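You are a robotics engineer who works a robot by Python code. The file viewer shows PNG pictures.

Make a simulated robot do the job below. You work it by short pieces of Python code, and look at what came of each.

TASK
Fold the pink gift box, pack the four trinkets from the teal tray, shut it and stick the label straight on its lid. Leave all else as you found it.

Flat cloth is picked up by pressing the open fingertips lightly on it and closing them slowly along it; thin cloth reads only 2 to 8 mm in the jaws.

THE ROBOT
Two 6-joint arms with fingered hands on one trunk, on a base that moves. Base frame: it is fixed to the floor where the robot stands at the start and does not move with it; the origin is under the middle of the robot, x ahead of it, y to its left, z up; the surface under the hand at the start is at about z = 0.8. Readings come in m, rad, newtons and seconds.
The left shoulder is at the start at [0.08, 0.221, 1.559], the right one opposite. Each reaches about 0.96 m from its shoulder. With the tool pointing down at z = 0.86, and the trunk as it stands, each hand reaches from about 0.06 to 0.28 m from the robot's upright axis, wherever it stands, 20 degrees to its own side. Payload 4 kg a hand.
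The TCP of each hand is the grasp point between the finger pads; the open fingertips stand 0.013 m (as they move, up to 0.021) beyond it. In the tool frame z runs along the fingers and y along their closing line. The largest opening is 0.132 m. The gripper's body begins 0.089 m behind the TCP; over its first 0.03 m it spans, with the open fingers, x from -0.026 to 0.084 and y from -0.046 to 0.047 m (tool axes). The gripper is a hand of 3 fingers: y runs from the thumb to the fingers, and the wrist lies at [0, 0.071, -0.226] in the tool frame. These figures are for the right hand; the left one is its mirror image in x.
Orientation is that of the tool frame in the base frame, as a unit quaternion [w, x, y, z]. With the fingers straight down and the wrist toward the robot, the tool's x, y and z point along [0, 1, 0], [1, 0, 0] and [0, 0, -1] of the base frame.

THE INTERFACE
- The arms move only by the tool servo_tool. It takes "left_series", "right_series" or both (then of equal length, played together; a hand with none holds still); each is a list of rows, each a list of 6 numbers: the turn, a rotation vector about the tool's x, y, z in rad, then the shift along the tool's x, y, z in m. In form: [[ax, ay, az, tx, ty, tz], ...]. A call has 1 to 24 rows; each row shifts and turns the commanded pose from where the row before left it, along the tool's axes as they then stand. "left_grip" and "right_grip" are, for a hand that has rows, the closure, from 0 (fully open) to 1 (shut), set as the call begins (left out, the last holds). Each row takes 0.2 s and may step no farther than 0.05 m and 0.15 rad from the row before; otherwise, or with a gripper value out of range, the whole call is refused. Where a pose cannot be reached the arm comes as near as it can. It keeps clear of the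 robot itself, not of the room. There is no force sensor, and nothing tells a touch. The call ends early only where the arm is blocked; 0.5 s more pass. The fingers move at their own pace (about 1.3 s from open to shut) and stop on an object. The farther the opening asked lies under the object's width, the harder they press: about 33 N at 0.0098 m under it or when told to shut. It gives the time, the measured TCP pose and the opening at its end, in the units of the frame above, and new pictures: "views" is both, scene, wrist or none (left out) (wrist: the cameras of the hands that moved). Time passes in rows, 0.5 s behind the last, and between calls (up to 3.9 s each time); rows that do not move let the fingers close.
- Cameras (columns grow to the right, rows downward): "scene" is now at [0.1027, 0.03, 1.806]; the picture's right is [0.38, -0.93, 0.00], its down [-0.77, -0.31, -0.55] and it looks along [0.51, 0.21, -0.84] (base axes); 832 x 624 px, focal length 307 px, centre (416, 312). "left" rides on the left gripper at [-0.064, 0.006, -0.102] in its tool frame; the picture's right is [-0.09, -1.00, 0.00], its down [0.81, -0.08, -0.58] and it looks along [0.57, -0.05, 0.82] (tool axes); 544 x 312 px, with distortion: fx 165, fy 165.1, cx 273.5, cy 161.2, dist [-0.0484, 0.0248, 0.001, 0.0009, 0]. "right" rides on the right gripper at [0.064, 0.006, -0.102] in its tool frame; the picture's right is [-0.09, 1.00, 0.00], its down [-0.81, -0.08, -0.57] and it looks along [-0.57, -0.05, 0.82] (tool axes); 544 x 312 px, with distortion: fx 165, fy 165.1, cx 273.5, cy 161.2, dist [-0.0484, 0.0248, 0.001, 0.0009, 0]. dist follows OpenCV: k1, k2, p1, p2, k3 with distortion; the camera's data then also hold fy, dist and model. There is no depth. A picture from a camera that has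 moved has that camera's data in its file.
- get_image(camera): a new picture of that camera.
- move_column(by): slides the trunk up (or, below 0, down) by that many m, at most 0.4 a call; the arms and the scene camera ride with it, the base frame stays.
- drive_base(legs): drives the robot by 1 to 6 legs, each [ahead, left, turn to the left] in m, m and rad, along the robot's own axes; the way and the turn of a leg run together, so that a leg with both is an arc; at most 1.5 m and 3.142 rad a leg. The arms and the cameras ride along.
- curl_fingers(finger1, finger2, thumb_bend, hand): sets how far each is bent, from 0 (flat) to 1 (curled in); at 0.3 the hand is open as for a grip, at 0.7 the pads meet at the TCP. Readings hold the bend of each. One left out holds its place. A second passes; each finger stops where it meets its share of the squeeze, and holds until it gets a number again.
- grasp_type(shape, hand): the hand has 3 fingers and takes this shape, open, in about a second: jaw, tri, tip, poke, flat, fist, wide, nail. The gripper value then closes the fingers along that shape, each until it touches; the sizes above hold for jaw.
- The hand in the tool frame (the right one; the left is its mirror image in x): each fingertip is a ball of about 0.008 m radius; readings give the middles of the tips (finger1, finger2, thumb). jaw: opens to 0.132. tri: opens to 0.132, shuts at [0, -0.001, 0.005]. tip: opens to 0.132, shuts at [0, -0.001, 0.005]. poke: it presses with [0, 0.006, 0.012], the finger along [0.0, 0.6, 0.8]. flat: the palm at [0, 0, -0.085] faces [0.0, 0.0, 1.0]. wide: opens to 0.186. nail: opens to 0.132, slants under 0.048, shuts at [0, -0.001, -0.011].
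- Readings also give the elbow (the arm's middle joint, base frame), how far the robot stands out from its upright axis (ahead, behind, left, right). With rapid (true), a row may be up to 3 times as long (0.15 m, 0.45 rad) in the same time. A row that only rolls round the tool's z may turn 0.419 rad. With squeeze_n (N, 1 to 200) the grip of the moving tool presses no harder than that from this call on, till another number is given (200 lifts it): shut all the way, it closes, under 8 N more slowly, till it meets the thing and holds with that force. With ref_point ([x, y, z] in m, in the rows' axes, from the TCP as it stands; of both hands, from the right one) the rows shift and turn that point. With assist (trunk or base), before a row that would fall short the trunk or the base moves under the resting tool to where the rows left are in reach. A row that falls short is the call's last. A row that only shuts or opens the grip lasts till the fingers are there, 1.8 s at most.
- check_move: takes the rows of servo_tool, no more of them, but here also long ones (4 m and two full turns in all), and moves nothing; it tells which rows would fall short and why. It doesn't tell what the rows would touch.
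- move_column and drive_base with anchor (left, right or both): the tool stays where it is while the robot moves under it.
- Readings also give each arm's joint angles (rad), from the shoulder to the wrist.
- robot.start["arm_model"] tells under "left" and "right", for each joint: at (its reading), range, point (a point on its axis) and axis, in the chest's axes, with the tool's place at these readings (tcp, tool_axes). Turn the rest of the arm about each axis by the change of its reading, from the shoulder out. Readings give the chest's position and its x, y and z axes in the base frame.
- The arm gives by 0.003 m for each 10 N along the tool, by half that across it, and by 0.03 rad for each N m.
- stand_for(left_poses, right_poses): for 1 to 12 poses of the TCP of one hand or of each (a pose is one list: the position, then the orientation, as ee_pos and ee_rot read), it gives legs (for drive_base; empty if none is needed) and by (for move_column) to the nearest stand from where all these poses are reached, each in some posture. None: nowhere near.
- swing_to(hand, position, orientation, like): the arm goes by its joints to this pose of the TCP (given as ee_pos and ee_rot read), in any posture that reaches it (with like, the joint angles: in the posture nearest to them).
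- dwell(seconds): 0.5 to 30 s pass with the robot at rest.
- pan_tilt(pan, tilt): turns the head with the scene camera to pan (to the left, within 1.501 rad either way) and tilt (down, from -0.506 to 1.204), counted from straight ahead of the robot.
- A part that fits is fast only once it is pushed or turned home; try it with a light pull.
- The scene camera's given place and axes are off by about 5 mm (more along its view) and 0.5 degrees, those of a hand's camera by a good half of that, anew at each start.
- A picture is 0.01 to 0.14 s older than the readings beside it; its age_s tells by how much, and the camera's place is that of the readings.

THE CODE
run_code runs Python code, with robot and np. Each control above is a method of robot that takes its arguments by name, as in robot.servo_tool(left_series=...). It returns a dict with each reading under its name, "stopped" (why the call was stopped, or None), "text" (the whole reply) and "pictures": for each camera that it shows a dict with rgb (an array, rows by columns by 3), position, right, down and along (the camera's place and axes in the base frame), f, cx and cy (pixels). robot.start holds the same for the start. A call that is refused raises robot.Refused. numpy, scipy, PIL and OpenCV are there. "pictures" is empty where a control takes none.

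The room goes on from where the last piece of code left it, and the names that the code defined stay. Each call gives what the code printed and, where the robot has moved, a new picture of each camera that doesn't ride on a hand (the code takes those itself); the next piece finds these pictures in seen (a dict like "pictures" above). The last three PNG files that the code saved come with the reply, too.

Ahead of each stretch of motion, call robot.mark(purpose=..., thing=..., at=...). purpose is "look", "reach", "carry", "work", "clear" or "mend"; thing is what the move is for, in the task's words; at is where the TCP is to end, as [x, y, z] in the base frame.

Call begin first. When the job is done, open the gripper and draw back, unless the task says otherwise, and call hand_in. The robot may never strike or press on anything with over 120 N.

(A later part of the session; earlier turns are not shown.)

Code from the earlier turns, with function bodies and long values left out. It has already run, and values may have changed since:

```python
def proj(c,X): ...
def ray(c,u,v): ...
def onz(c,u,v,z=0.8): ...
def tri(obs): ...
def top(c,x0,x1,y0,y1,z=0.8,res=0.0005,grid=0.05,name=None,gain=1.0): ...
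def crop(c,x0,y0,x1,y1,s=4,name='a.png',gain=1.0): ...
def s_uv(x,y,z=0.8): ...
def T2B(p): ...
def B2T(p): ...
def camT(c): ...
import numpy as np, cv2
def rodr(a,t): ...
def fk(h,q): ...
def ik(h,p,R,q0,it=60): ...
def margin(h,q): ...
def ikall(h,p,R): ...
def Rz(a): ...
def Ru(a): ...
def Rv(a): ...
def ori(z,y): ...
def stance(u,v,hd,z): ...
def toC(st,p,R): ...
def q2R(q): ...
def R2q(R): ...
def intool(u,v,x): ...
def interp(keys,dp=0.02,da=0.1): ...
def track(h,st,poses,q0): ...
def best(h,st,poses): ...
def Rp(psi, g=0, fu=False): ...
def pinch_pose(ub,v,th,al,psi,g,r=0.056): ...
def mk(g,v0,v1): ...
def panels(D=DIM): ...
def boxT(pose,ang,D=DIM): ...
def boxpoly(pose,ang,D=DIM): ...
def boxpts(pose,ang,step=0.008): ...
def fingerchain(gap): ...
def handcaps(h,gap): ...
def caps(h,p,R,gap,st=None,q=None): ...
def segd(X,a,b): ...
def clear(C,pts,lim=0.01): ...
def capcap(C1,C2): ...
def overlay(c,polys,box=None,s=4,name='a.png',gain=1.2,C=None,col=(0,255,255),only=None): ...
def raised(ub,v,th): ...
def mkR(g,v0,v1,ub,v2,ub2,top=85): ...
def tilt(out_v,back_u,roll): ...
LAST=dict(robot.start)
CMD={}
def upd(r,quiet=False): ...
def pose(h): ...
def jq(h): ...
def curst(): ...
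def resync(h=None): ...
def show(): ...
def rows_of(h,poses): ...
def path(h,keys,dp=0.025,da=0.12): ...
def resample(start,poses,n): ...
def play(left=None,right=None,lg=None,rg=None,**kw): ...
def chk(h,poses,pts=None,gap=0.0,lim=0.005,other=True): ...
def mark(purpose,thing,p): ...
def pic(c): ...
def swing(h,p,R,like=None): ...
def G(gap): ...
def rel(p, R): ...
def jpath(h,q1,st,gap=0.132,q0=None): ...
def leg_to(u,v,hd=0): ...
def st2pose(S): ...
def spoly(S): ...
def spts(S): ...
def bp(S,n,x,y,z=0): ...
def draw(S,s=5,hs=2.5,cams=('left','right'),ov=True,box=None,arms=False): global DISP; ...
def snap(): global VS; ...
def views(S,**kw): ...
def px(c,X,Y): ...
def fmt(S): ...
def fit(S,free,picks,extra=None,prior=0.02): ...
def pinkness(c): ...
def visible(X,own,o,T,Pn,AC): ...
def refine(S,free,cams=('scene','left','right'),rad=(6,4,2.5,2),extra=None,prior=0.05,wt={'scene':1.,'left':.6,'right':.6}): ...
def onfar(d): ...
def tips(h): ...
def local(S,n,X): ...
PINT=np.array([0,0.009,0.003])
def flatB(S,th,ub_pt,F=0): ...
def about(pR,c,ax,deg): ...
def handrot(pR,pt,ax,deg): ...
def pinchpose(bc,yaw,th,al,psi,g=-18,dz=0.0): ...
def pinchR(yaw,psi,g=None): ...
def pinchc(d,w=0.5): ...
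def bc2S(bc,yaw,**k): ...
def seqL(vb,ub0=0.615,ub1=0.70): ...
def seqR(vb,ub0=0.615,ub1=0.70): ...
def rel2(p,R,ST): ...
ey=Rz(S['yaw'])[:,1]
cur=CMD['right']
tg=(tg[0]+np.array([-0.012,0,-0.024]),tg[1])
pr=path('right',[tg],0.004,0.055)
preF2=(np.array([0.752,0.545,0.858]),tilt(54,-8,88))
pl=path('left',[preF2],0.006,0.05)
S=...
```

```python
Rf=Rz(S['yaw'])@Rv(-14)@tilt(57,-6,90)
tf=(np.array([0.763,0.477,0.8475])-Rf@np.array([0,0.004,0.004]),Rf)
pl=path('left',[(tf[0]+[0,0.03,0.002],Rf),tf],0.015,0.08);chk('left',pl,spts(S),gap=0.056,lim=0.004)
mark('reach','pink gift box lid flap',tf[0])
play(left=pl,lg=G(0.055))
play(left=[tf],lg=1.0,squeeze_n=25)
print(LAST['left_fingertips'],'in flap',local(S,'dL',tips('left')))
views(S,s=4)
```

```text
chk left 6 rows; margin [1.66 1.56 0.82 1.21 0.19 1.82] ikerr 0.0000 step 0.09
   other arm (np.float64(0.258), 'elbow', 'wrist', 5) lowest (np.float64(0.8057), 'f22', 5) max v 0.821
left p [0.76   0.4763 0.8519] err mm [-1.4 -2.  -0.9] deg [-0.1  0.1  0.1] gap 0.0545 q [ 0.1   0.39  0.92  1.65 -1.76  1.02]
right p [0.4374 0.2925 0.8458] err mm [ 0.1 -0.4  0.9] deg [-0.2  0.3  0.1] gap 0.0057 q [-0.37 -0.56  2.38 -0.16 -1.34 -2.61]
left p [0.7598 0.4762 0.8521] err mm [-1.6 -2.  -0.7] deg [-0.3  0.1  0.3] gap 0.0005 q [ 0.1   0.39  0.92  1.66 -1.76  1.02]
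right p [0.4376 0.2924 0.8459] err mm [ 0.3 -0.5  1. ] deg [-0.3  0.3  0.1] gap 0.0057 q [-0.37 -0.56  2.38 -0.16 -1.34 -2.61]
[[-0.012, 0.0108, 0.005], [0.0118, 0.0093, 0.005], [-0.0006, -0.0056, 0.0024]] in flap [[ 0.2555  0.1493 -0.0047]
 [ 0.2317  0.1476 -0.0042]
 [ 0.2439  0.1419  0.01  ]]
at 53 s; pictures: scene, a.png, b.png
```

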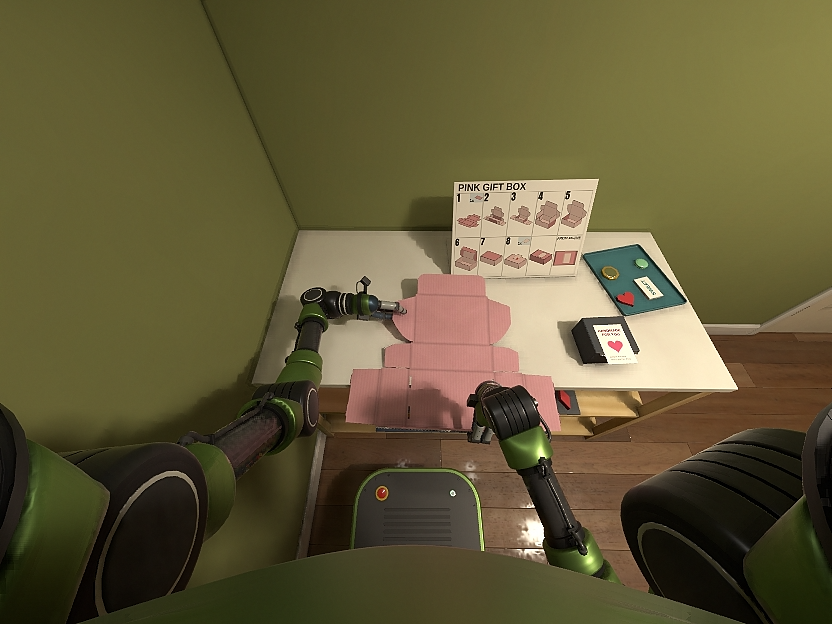

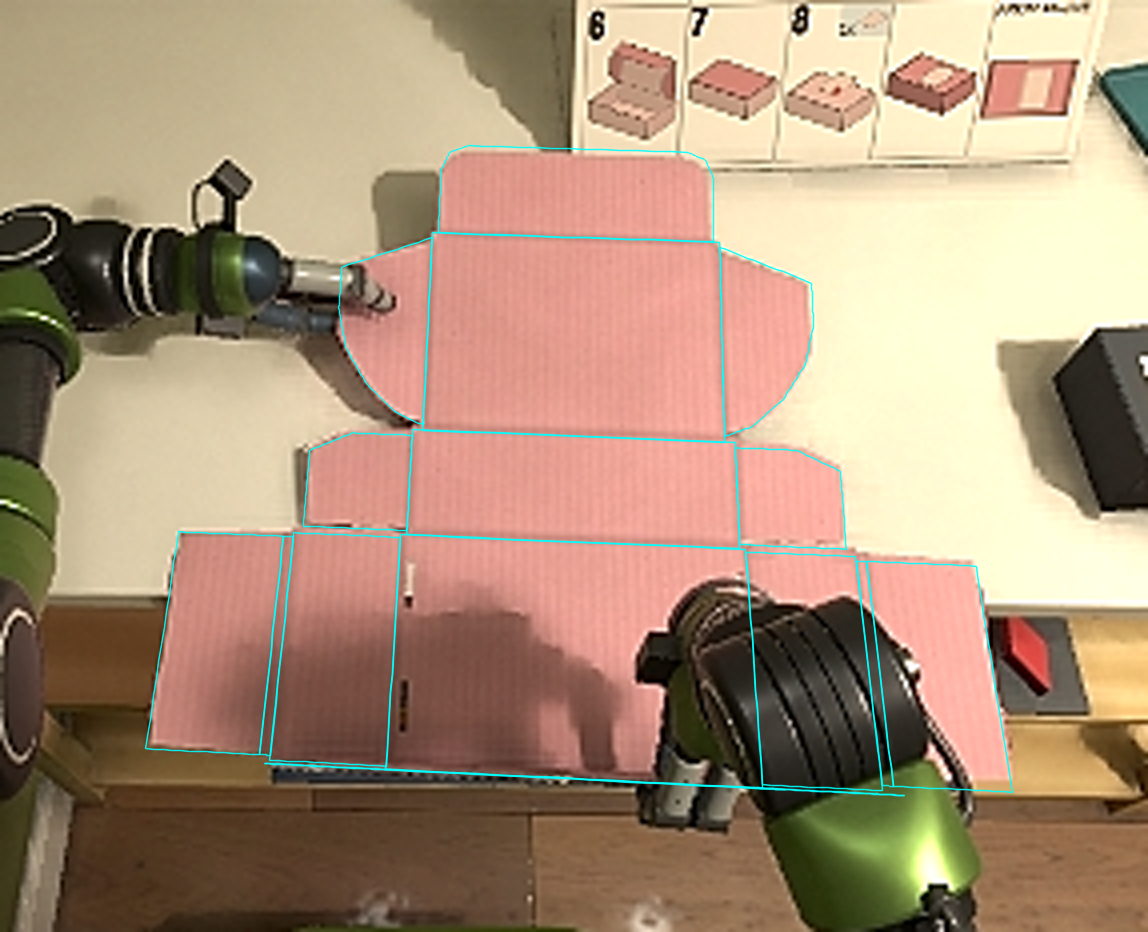

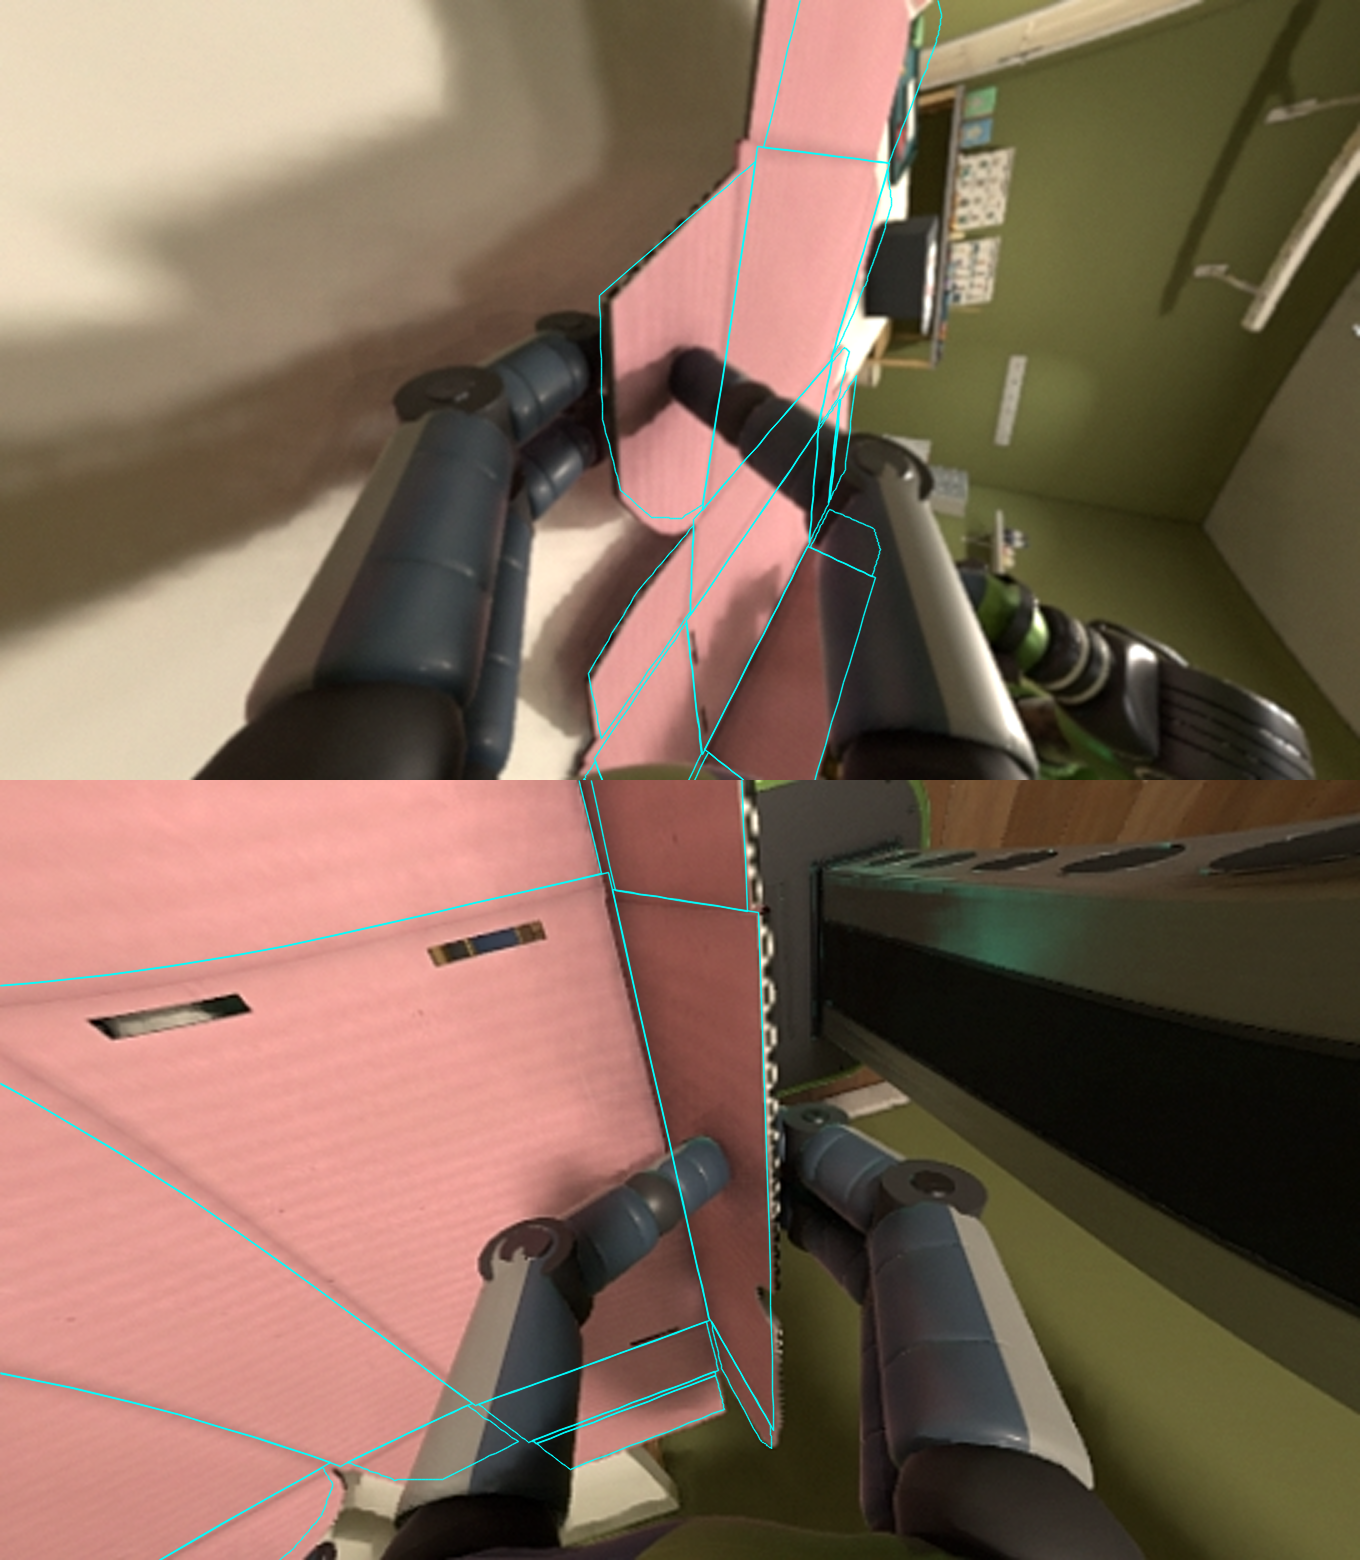

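```python
lib6=r'''
def attach(S0,n,pR):
    T,_=boxT(st2pose(S0),S0);R,t=T[n];pl_,Rl_=R.T@(pR[0]-t),R.T@pR[1]
    def f(S1):
        T,_=boxT(st2pose(S1),S1);R,t=T[n];return R@pl_+t,R@Rl_
    return f
def mix(A,B,s): return {k:A.get(k,0)+(B.get(k,A.get(k,0))-A.get(k,0))*(s[k] if isinstance(s,dict) and k in s else (s['_'] if isinstance(s,dict) else s)) for k in set(A)|set(B)}
def sm(x): x=np.clip(x,0,1);return x*x*(3-2*x)
'''
exec(lib6)
S.update(T=0,dL=2)
fL=attach(S,'dL',CMD['left']);fR=attach(S,'F',CMD['right'])
S1_=dict(S,u=0.637,v=0.335,z=0.8055,pitch=0.3,roll=-0.4,yaw=0,B=95,F=78)
SS=[mix(S,S1_,{'_':s,'pitch':sm(s*3),'z':sm(s*3),'F':sm(s*3),'u':sm((s-0.15)/0.85)}) for s in np.linspace(0,1,23)[1:]]
pl=[fL(d) for d in SS];pr=[fR(d) for d in SS]
chk('left',pl);chk('right',pr,lambda i:{k:v for k,v in spts(SS[i]).items() if k in('lid','T','dR')},lim=0.03)
print([ (round(spoly(d)['T'][5][0],3),round(spoly(d)['T'][5][2],3)) for d in SS[:8]])
print(robot.check_move(right_series=rows_of('right',pr))['text']);print(robot.check_move(left_series=rows_of('left',pl))['text'])
```

```text
chk left 22 rows; margin [1.71 1.16 0.93 1.19 0.16 2.01] ikerr 0.0000 step 0.09
   other arm (np.float64(0.239), 'th0', 'body', 21) lowest (np.float64(0.842), 'f22', 0) max v 0.775
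chk right 22 rows; margin [1.5  0.6  0.18 2.71 0.55 0.16] ikerr 0.0001 step 0.03
   other arm (np.float64(0.231), 'th0', 'th2', 21) lowest (np.float64(0.8308), 'th2', 0) max v 0.334
[(np.float64(0.873), np.float64(0.903)), (np.float64(0.868), np.float64(0.919)), (np.float64(0.861), np.float64(0.933)), (np.float64(0.855), np.float64(0.947)), (np.float64(0.85), np.float64(0.96)), (np.float64(0.845), np.float64(0.974)), (np.float64(0.839), np.float64(0.989)), (np.float64(0.833), np.float64(1.005))]
every row is in reach
right fingertips at the last pose, as now bent (base frame): [[0.595, 0.131, 0.849], [0.6, 0.154, 0.853], [0.61, 0.138, 0.851]]
every row is in reach
left fingertips at the last pose, as now bent (base frame): [[0.794, 0.3, 0.982], [0.796, 0.298, 0.958], [0.78, 0.296, 0.968]]
at 53 s; pictures: scene
```

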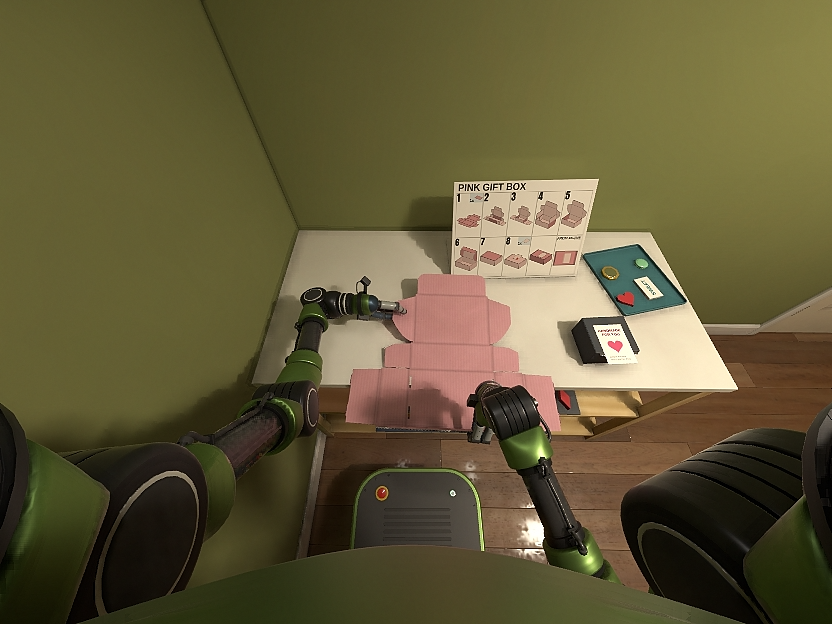

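```python
S1_['B']=103
SS=[mix(S,S1_,{'_':s,'pitch':sm(s*3),'z':sm(s*3),'F':sm(s*3),'u':sm((s-0.15)/0.85)}) for s in np.linspace(0,1,23)[1:]]
pl=[fL(d) for d in SS];pr=[fR(d) for d in SS]
chk('right',pr,lambda i:{k:v for k,v in spts(SS[i]).items() if k in('lid','T','dR')},lim=0.03)
mark('work','pink gift box back wall',pl[-1][0])
play(left=pl,right=pr)
print(LAST['left_fingertips'],LAST['right_fingertips'])
S=dict(S1_);views(S,s=4)
```

```text
chk right 22 rows; margin [1.5  0.6  0.18 2.71 0.55 0.16] ikerr 0.0001 step 0.03
   other arm (np.float64(0.231), 'th0', 'th2', 21) lowest (np.float64(0.8308), 'th2', 0) max v 0.334
left p [0.6621 0.4835 0.9628] err mm [-1.8 -1.7 -0.5] deg [ 0.1 -0.2 -0.2] gap 0.0005 q [ 0.16 -0.05  1.56  1.55 -1.85 -0.4 ]
right p [0.5594 0.2839 0.8513] err mm [-0.2 -0.8 -1.8] deg [-0.1  0.1  0. ] gap 0.0057 q [-0.17 -0.22  2.17 -0.03 -1.45 -2.85]
[[-0.0118, 0.01, 0.0054], [0.0121, 0.0087, 0.004], [-0.0006, -0.0056, 0.0024]] [[0.0122, 0.0143, 0.0037], [-0.0117, 0.0188, 0.0044], [-0.0005, 0.002, 0.0008]]
at 58 s; pictures: scene, a.png, b.png
```

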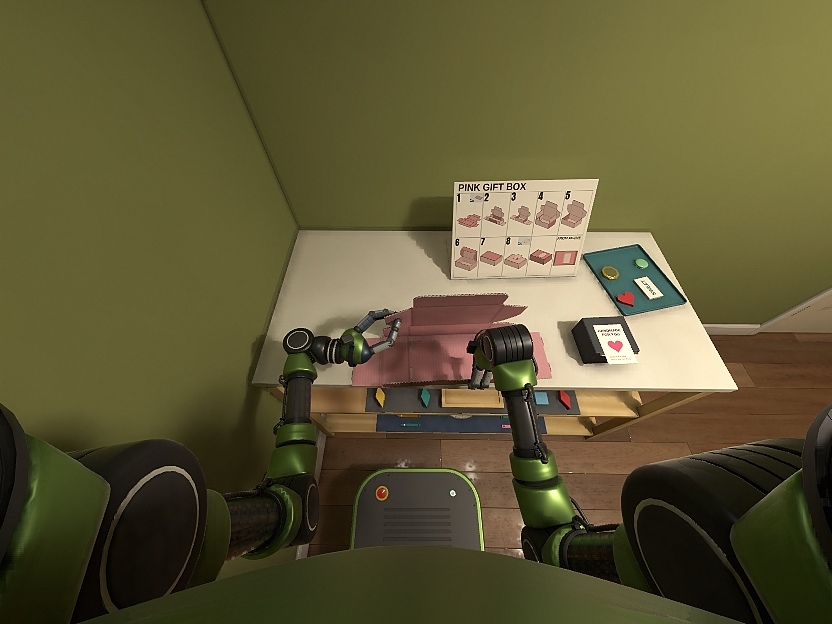

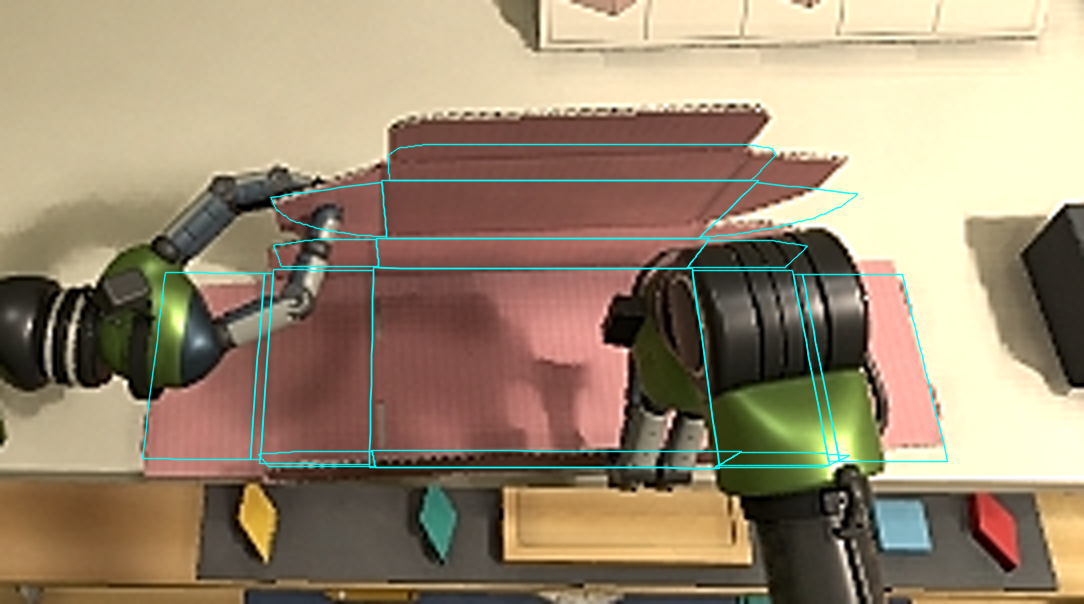

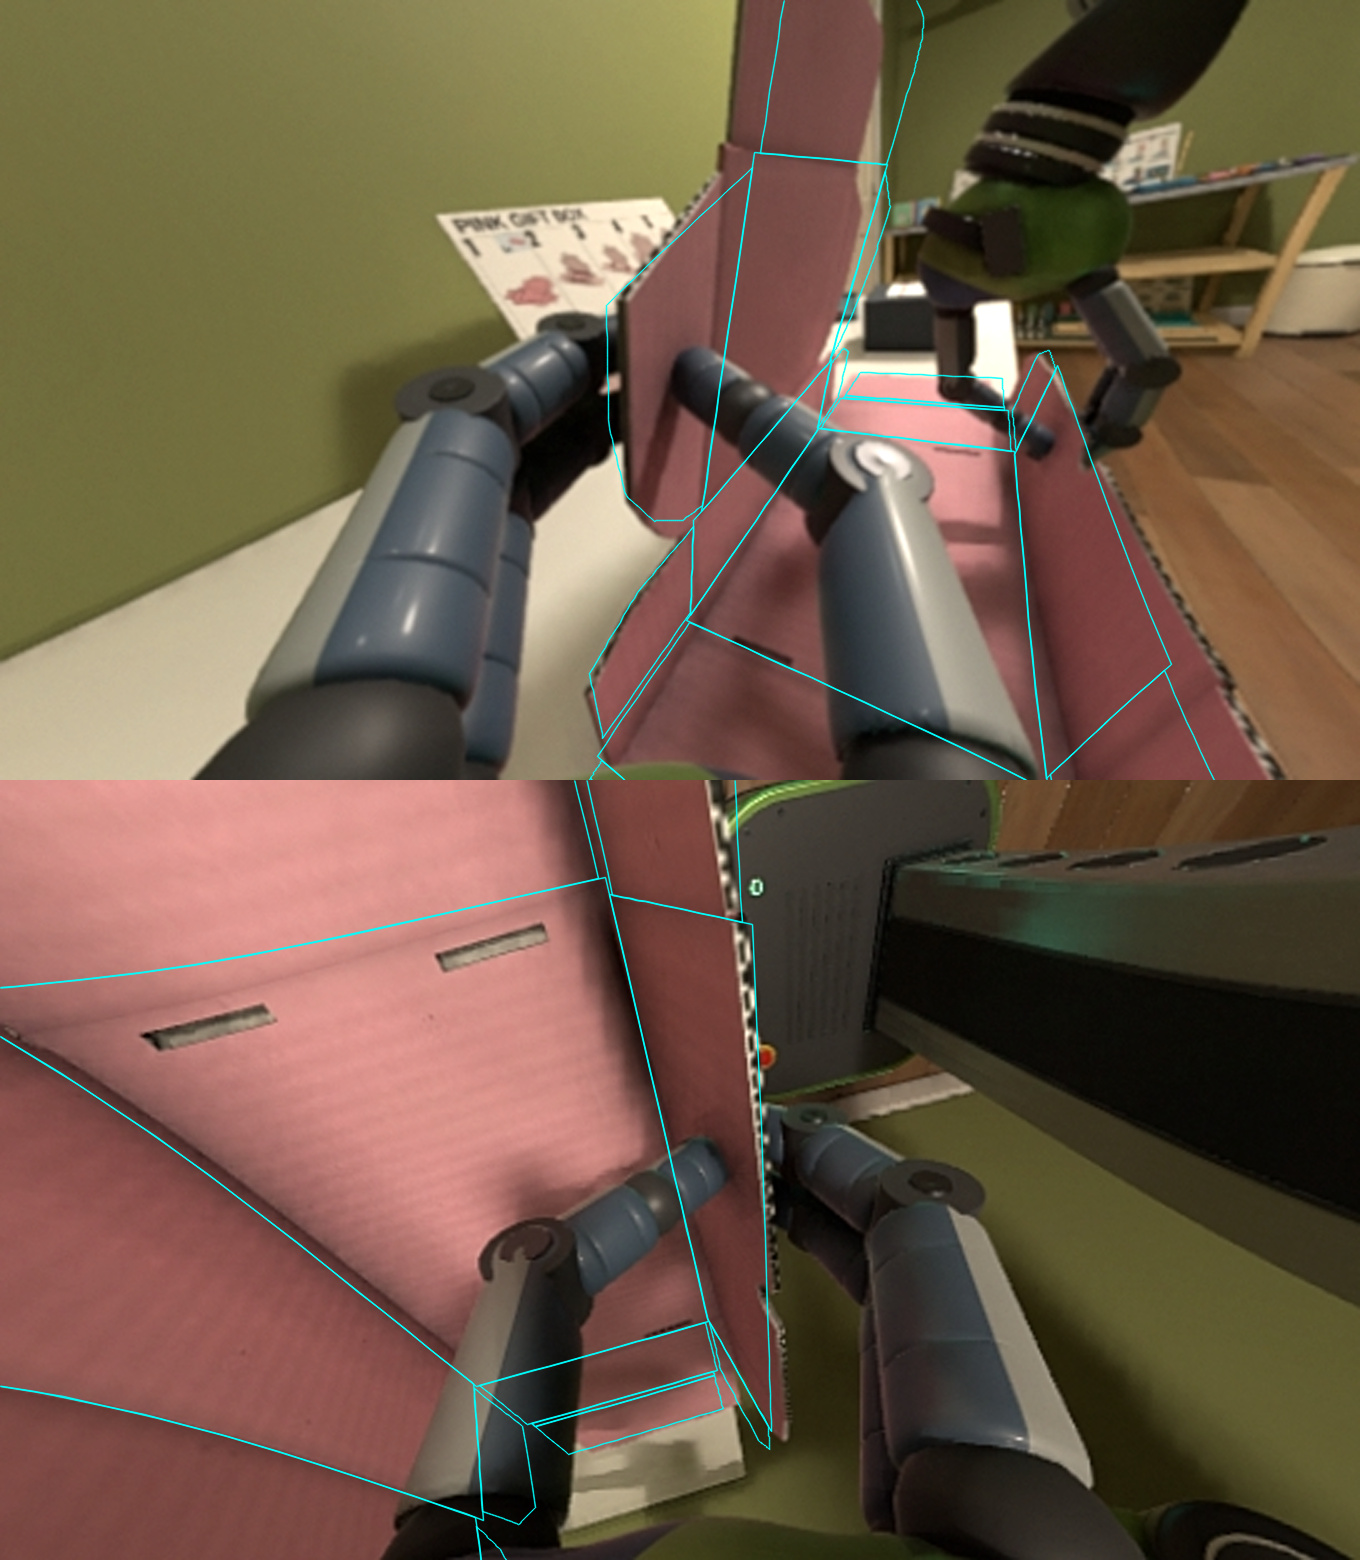

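```python
S=fit(S,['u','v','z','yaw','pitch','roll','F','B','lid','T','dL'],[('scene','lid',2,388,163),('scene','lid',3,749,147),('scene','T',('e',4),580,109),('scene','dR',5,847,157),('scene','IL',3,145,476),('scene','IR',2,892,261),('scene','IR',3,938,444),('scene','F',('e',2),500,459),
('left','lid',2,722,144),('left','dL',5,628,296),('left','eBL',2,588,692),('left','F',2,1218,688),('left','IR',2,858,376),('left','IR',3,1002,382),('right','F',3,741,922),('right','base',1,10,1031),('right','base',0,598,880)],extra=lambda d:pinchc(d,0.3),prior=0.05)
print(local(S,'F',tips('right')),local(S,'dL',tips('left')))
mark('clear','pink gift box lid flap',CMD['left'][0])
play(left=[CMD['left']],lg=G(0.09))
views(S,s=4)
```

```text
fit rms 1.36 {'u': 0.6321, 'v': 0.3394, 'z': 0.803, 'yaw': 2.0, 'pitch': -0.5, 'roll': 0.3, 'F': 79.9, 'B': 96.7, 'lid': 6.0, 'dL': 13.1, 'SL': 0.4, 'T': -1.2}
   res [-2.9 -0.1  0.1  1.8 -0.  -0.3  3.1 -2.   0.8 -0.8  2.6  0.3  3.5 -0.1 -0.6  0.1 -0.   0.1 -0.2  0.3  1.2 -0.5 -1.3  0.5 -2.6  0.8 -1.   0.1 -1.  -2.7  4.
  0.9 -0.7  0.2 -0.5]
[[-0.1265 -0.0628 -0.0042]
 [-0.1295 -0.0386 -0.0053]
 [-0.1255 -0.0518  0.0099]] [[ 0.2547  0.1449 -0.0054]
 [ 0.2307  0.144  -0.0059]
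 [ 0.2423  0.1418  0.0093]]
left p [0.6624 0.4836 0.9624] err mm [-1.5 -1.6 -0.9] deg [ 0.1 -0.2 -0.2] gap 0.0906 q [ 0.16 -0.05  1.56  1.55 -1.85 -0.4 ]
right p [0.5595 0.2839 0.8512] err mm [-0.1 -0.8 -1.9] deg [-0.1  0.   0.1] gap 0.0056 q [-0.17 -0.22  2.17 -0.03 -1.45 -2.86]
at 60 s; pictures: scene, a.png, b.png
```

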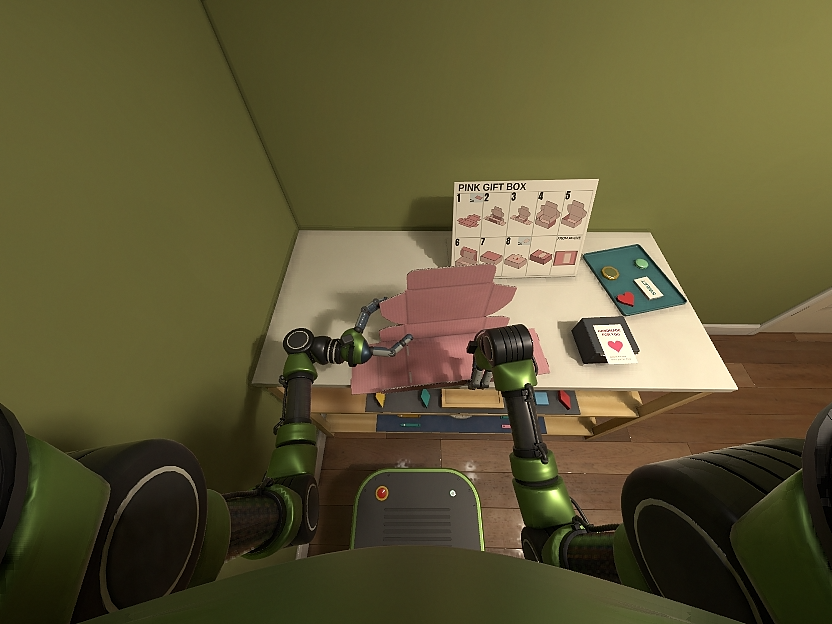

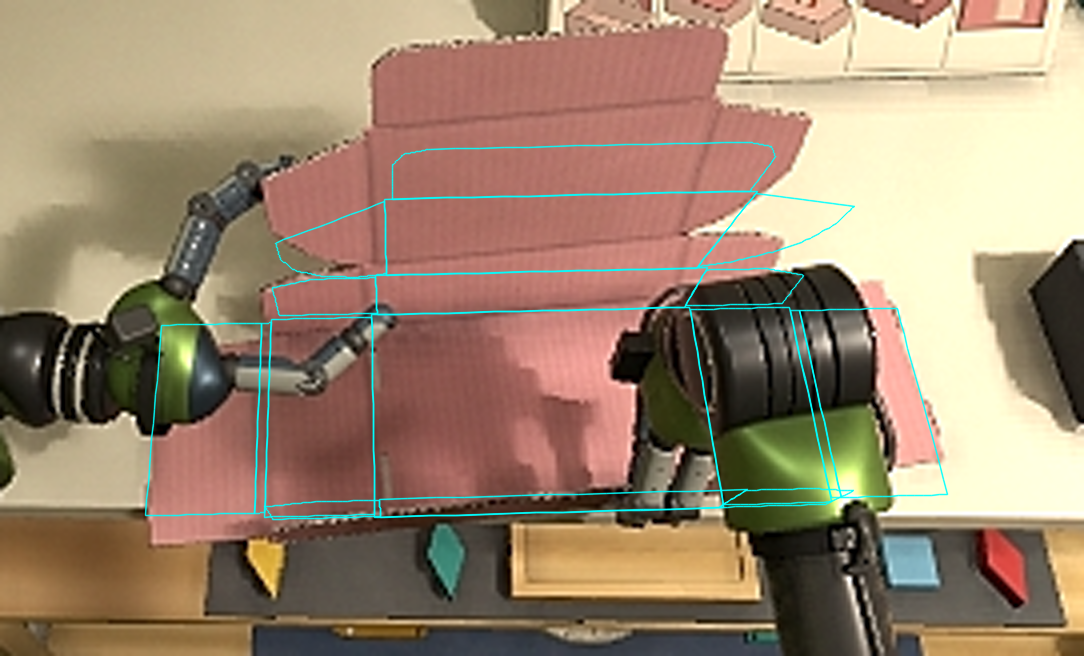

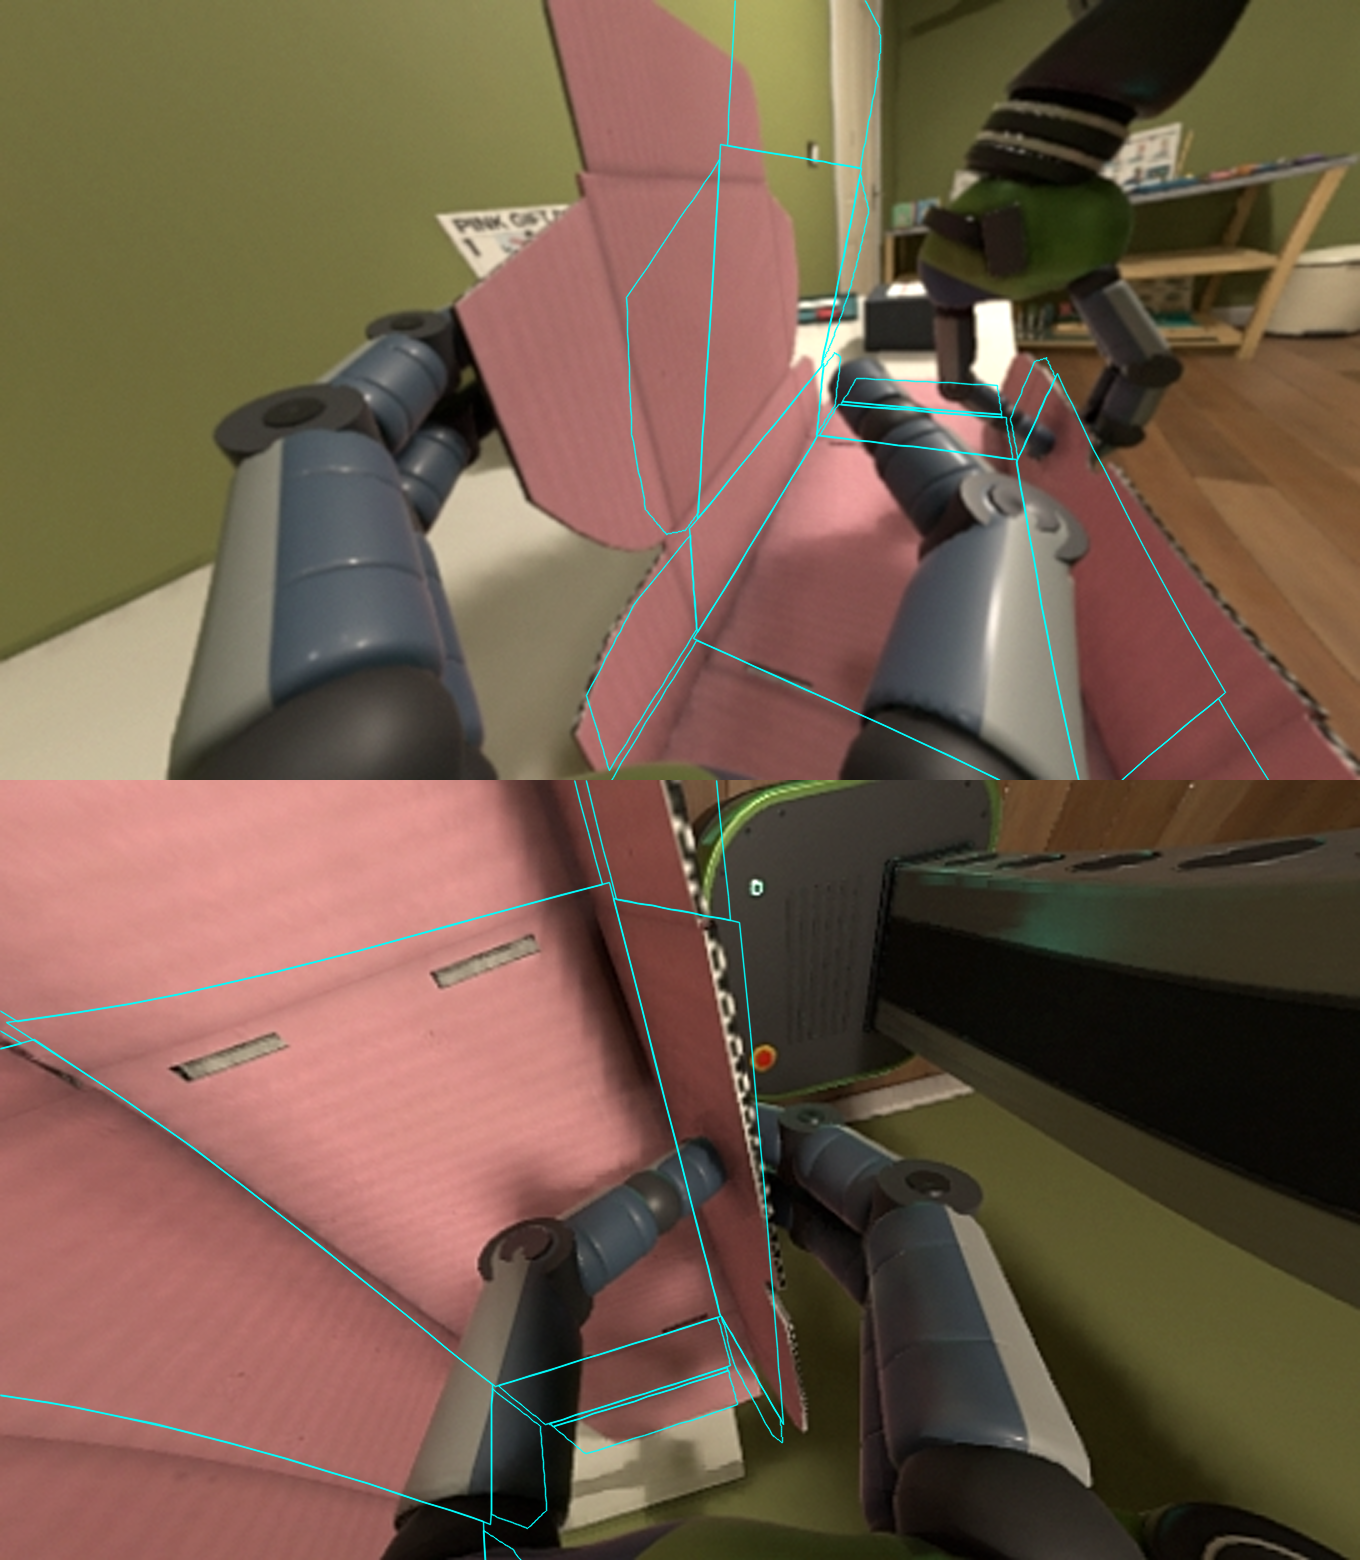

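```python
S_pinched=dict(S);S.update(B=80,yaw=6,dL=3)
S=fit(S,['u','v','z','yaw','F','B','lid','dL'],[('scene','lid',2,369,128),('scene','lid',3,718,96),('scene','T',('e',4),550,38),('scene','dR',5,810,117),('scene','IL',3,153,545),('scene','IR',2,878,281),('scene','IR',3,938,461),('scene','F',('e',2),500,505),('scene','dL',5,264,179),
('left','lid',2,581,173),('left','dL',5,457,304),('left','eBL',2,575,733),('left','B',2,666,541),('left','F',2,1310,714),('right','F',3,703,923),('right','base',1,78,1083),('right','base',0,585,885)],extra=lambda d:pinchc(d,0.3)+[(d['z']-0.8035)*1000],prior=0.05)
draw(S,s=4);S_open=dict(S)
fL=attach(S_pinched,'lid',CMD['left']);fR=attach(S_pinched,'F',CMD['right'])
for Fe,Be in[(50,128),(45,132)]:
    Se=dict(S_pinched,F=Fe,B=Be,u=S_pinched['u']+0.01,yaw=0)
    SS=[mix(S_pinched,Se,{'_':s,'F':sm(s*1.4)}) for s in np.linspace(0,1,11)[1:]]
    pl=[fL(d) for d in SS];pr=[fR(d) for d in SS]
    chk('left',pl,lambda i:{k:v for k,v in spts(SS[i]).items() if k in('F','eFL','SL','IL')},lim=0.02);chk('right',pr,lambda i:{k:v for k,v in spts(SS[i]).items() if k in('lid','T','dR')},lim=0.03)
```

```text
fit rms 1.85 {'u': 0.6284, 'v': 0.3444, 'z': 0.8015, 'yaw': 6.3, 'pitch': -0.5, 'roll': 0.3, 'F': 80.5, 'B': 82.7, 'lid': 4.5, 'dL': 8.7, 'SL': 0.4, 'T': -1.2}
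   res [-1.5  0.6  0.2  1.4  1.2  0.8  1.7 -2.3  1.5 -0.6  2.1  0.2  2.5 -0.  -1.8  1.1 -0.5 -0.5 -0.4 -2.9 -1.1  0.3 -0.3  0.9  0.1  1.9 -2.6 -0.6 -7.7 -5.5  1.4
  0.1 -0.4 -0.1 -0.8 -2. ]
chk left 10 rows; margin [1.68 1.08 1.03 1.32 0.14 1.82] ikerr 0.0000 step 0.08
   other arm (np.float64(0.167), 'th2', 'body', 4) lowest (np.float64(0.8043), 'wrist', 9) max v 0.775
    (9, [(0.019, 'body', 'IL'), (0.019, 'neck', 'IL')])
chk right 10 rows; margin [1.52 0.55 0.28 2.46 0.59 0.16] ikerr 0.0000 step 0.16
   other arm (np.float64(0.137), 'body', 'th2', 0) lowest (np.float64(0.8308), 'f12', 7) max v 0.327
    (8, [(0.024, 'palm', 'T'), (0.027, 'body', 'T'), (0.027, 'palm', 'lid')])
    (9, [(0.011, 'palm', 'T'), (0.013, 'body', 'T'), (0.014, 'neck', 'T')])
chk left 10 rows; margin [1.68 1.07 1.03 1.33 0.14 1.72] ikerr 0.0000 step 0.09
   other arm (np.float64(0.166), 'th2', 'body', 4) lowest (np.float64(0.7939), 'wrist', 9) max v 0.775
    (8, [(0.018, 'body', 'IL'), (0.018, 'neck', 'IL')])
    (9, [(0.009, 'body', 'IL'), (0.01, 'neck', 'IL'), (0.018, 'palm', 'IL')])
chk right 10 rows; margin [1.47 0.5  0.28 2.28 0.59 0.16] ikerr 0.0001 step 0.19
   other arm (np.float64(0.137), 'body', 'th2', 0) lowest (np.float64(0.8282), 'f12', 6) max v 0.327
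    (8, [(0.021, 'palm', 'T'), (0.025, 'body', 'T'), (0.028, 'palm', 'lid')])
    (9, [(0.006, 'palm', 'T'), (0.008, 'body', 'T'), (0.013, 'neck', 'T')])
at 60 s; pictures: a.png, b.png
```

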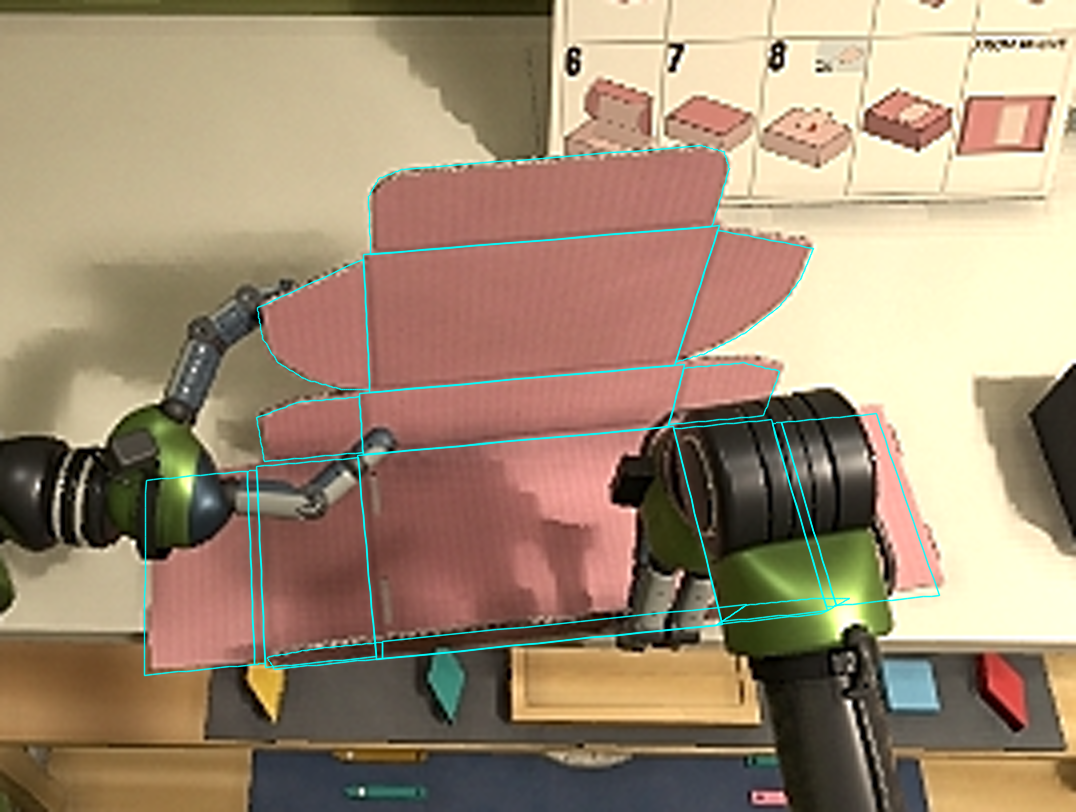

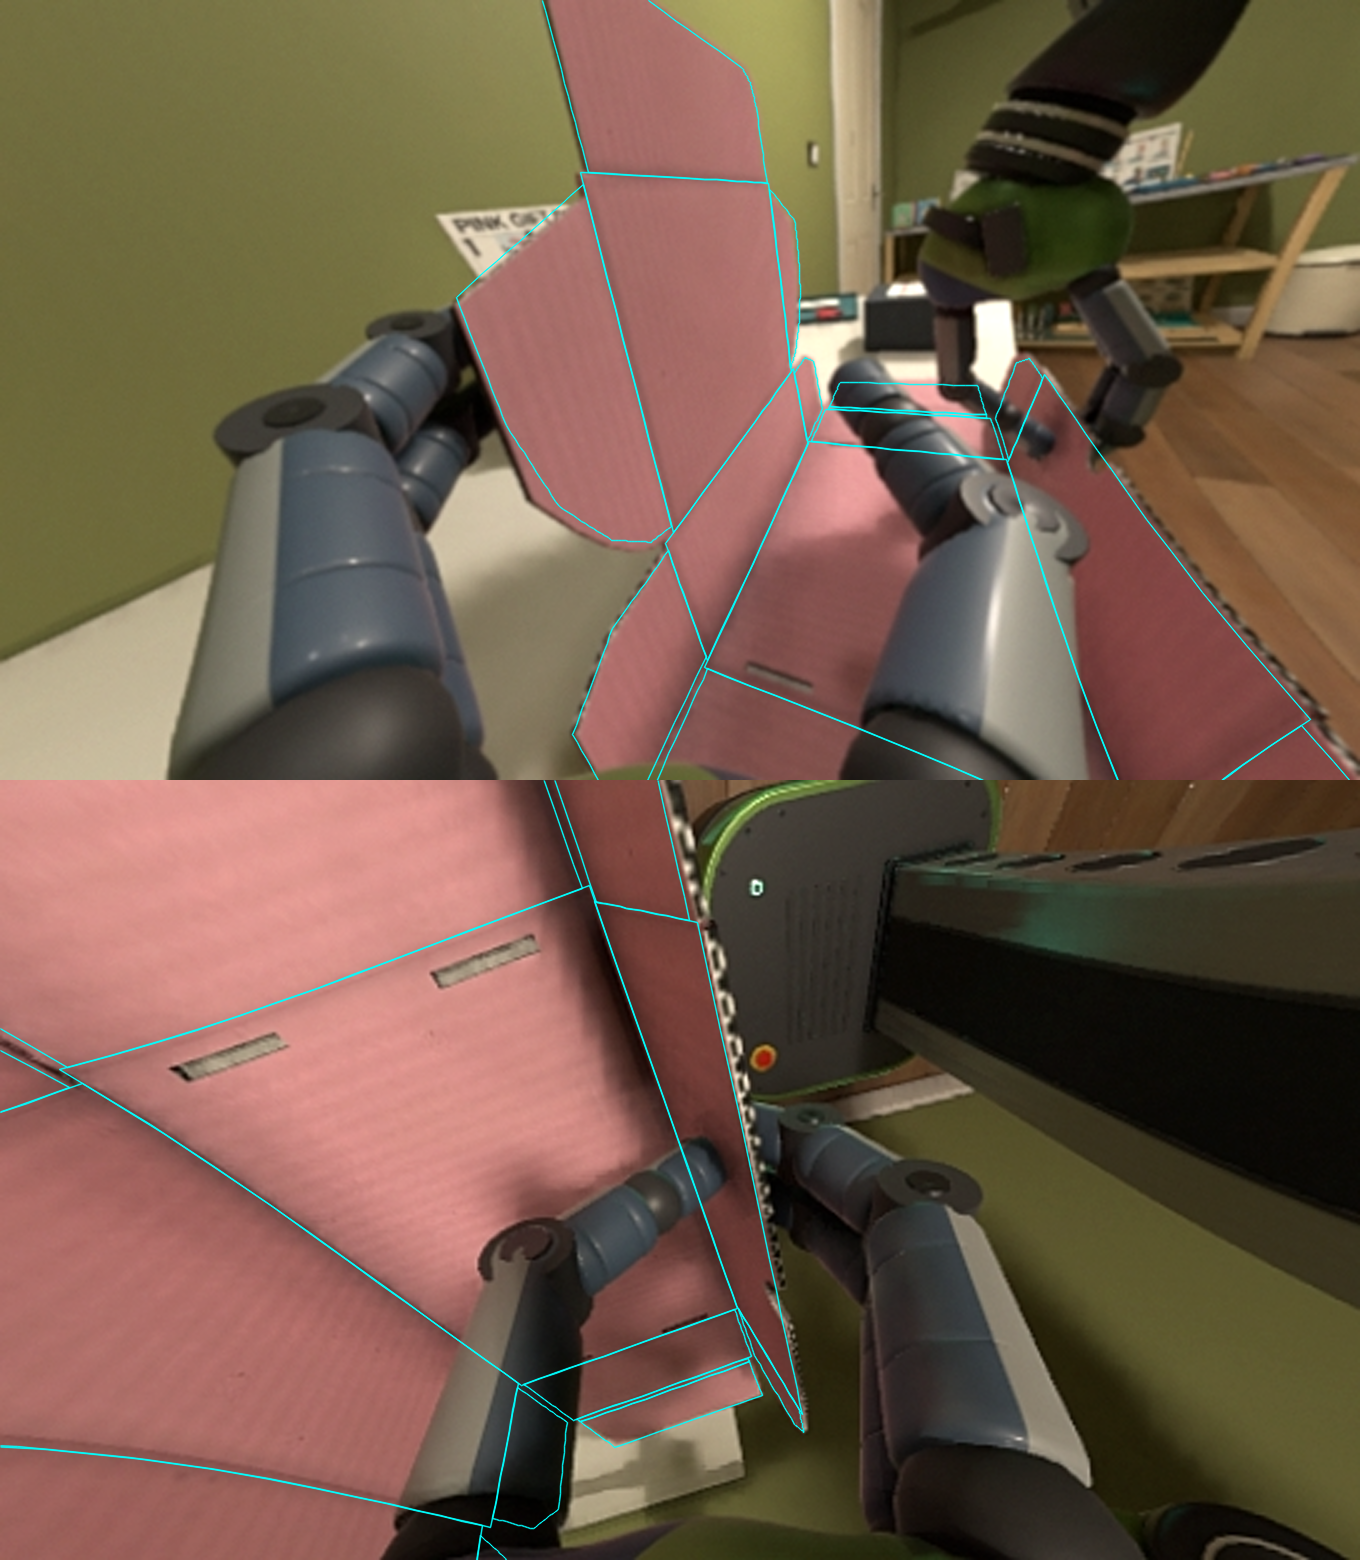

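```python
print(local(S,'dL',tips('left')),LAST['right_fingertips'],LAST['right_bend'])
crop(VS['left'],130,90,300,250,7,'a.png',1.8)
crop(VS['scene'],345,275,425,350,12,'b.png',1.3)
snap()
crop(VS['left'],130,90,300,250,7,'c.png',1.8)
```

```text
[[ 0.264   0.1563 -0.0095]
 [ 0.2416  0.1523 -0.0172]
 [ 0.2208  0.1195  0.0834]] [[0.0126, 0.0137, 0.004], [-0.0117, 0.0188, 0.0044], [-0.0005, 0.002, 0.0008]] [0.68, 0.64, 0.7]
at 60 s; pictures: a.png, b.png, c.png
```

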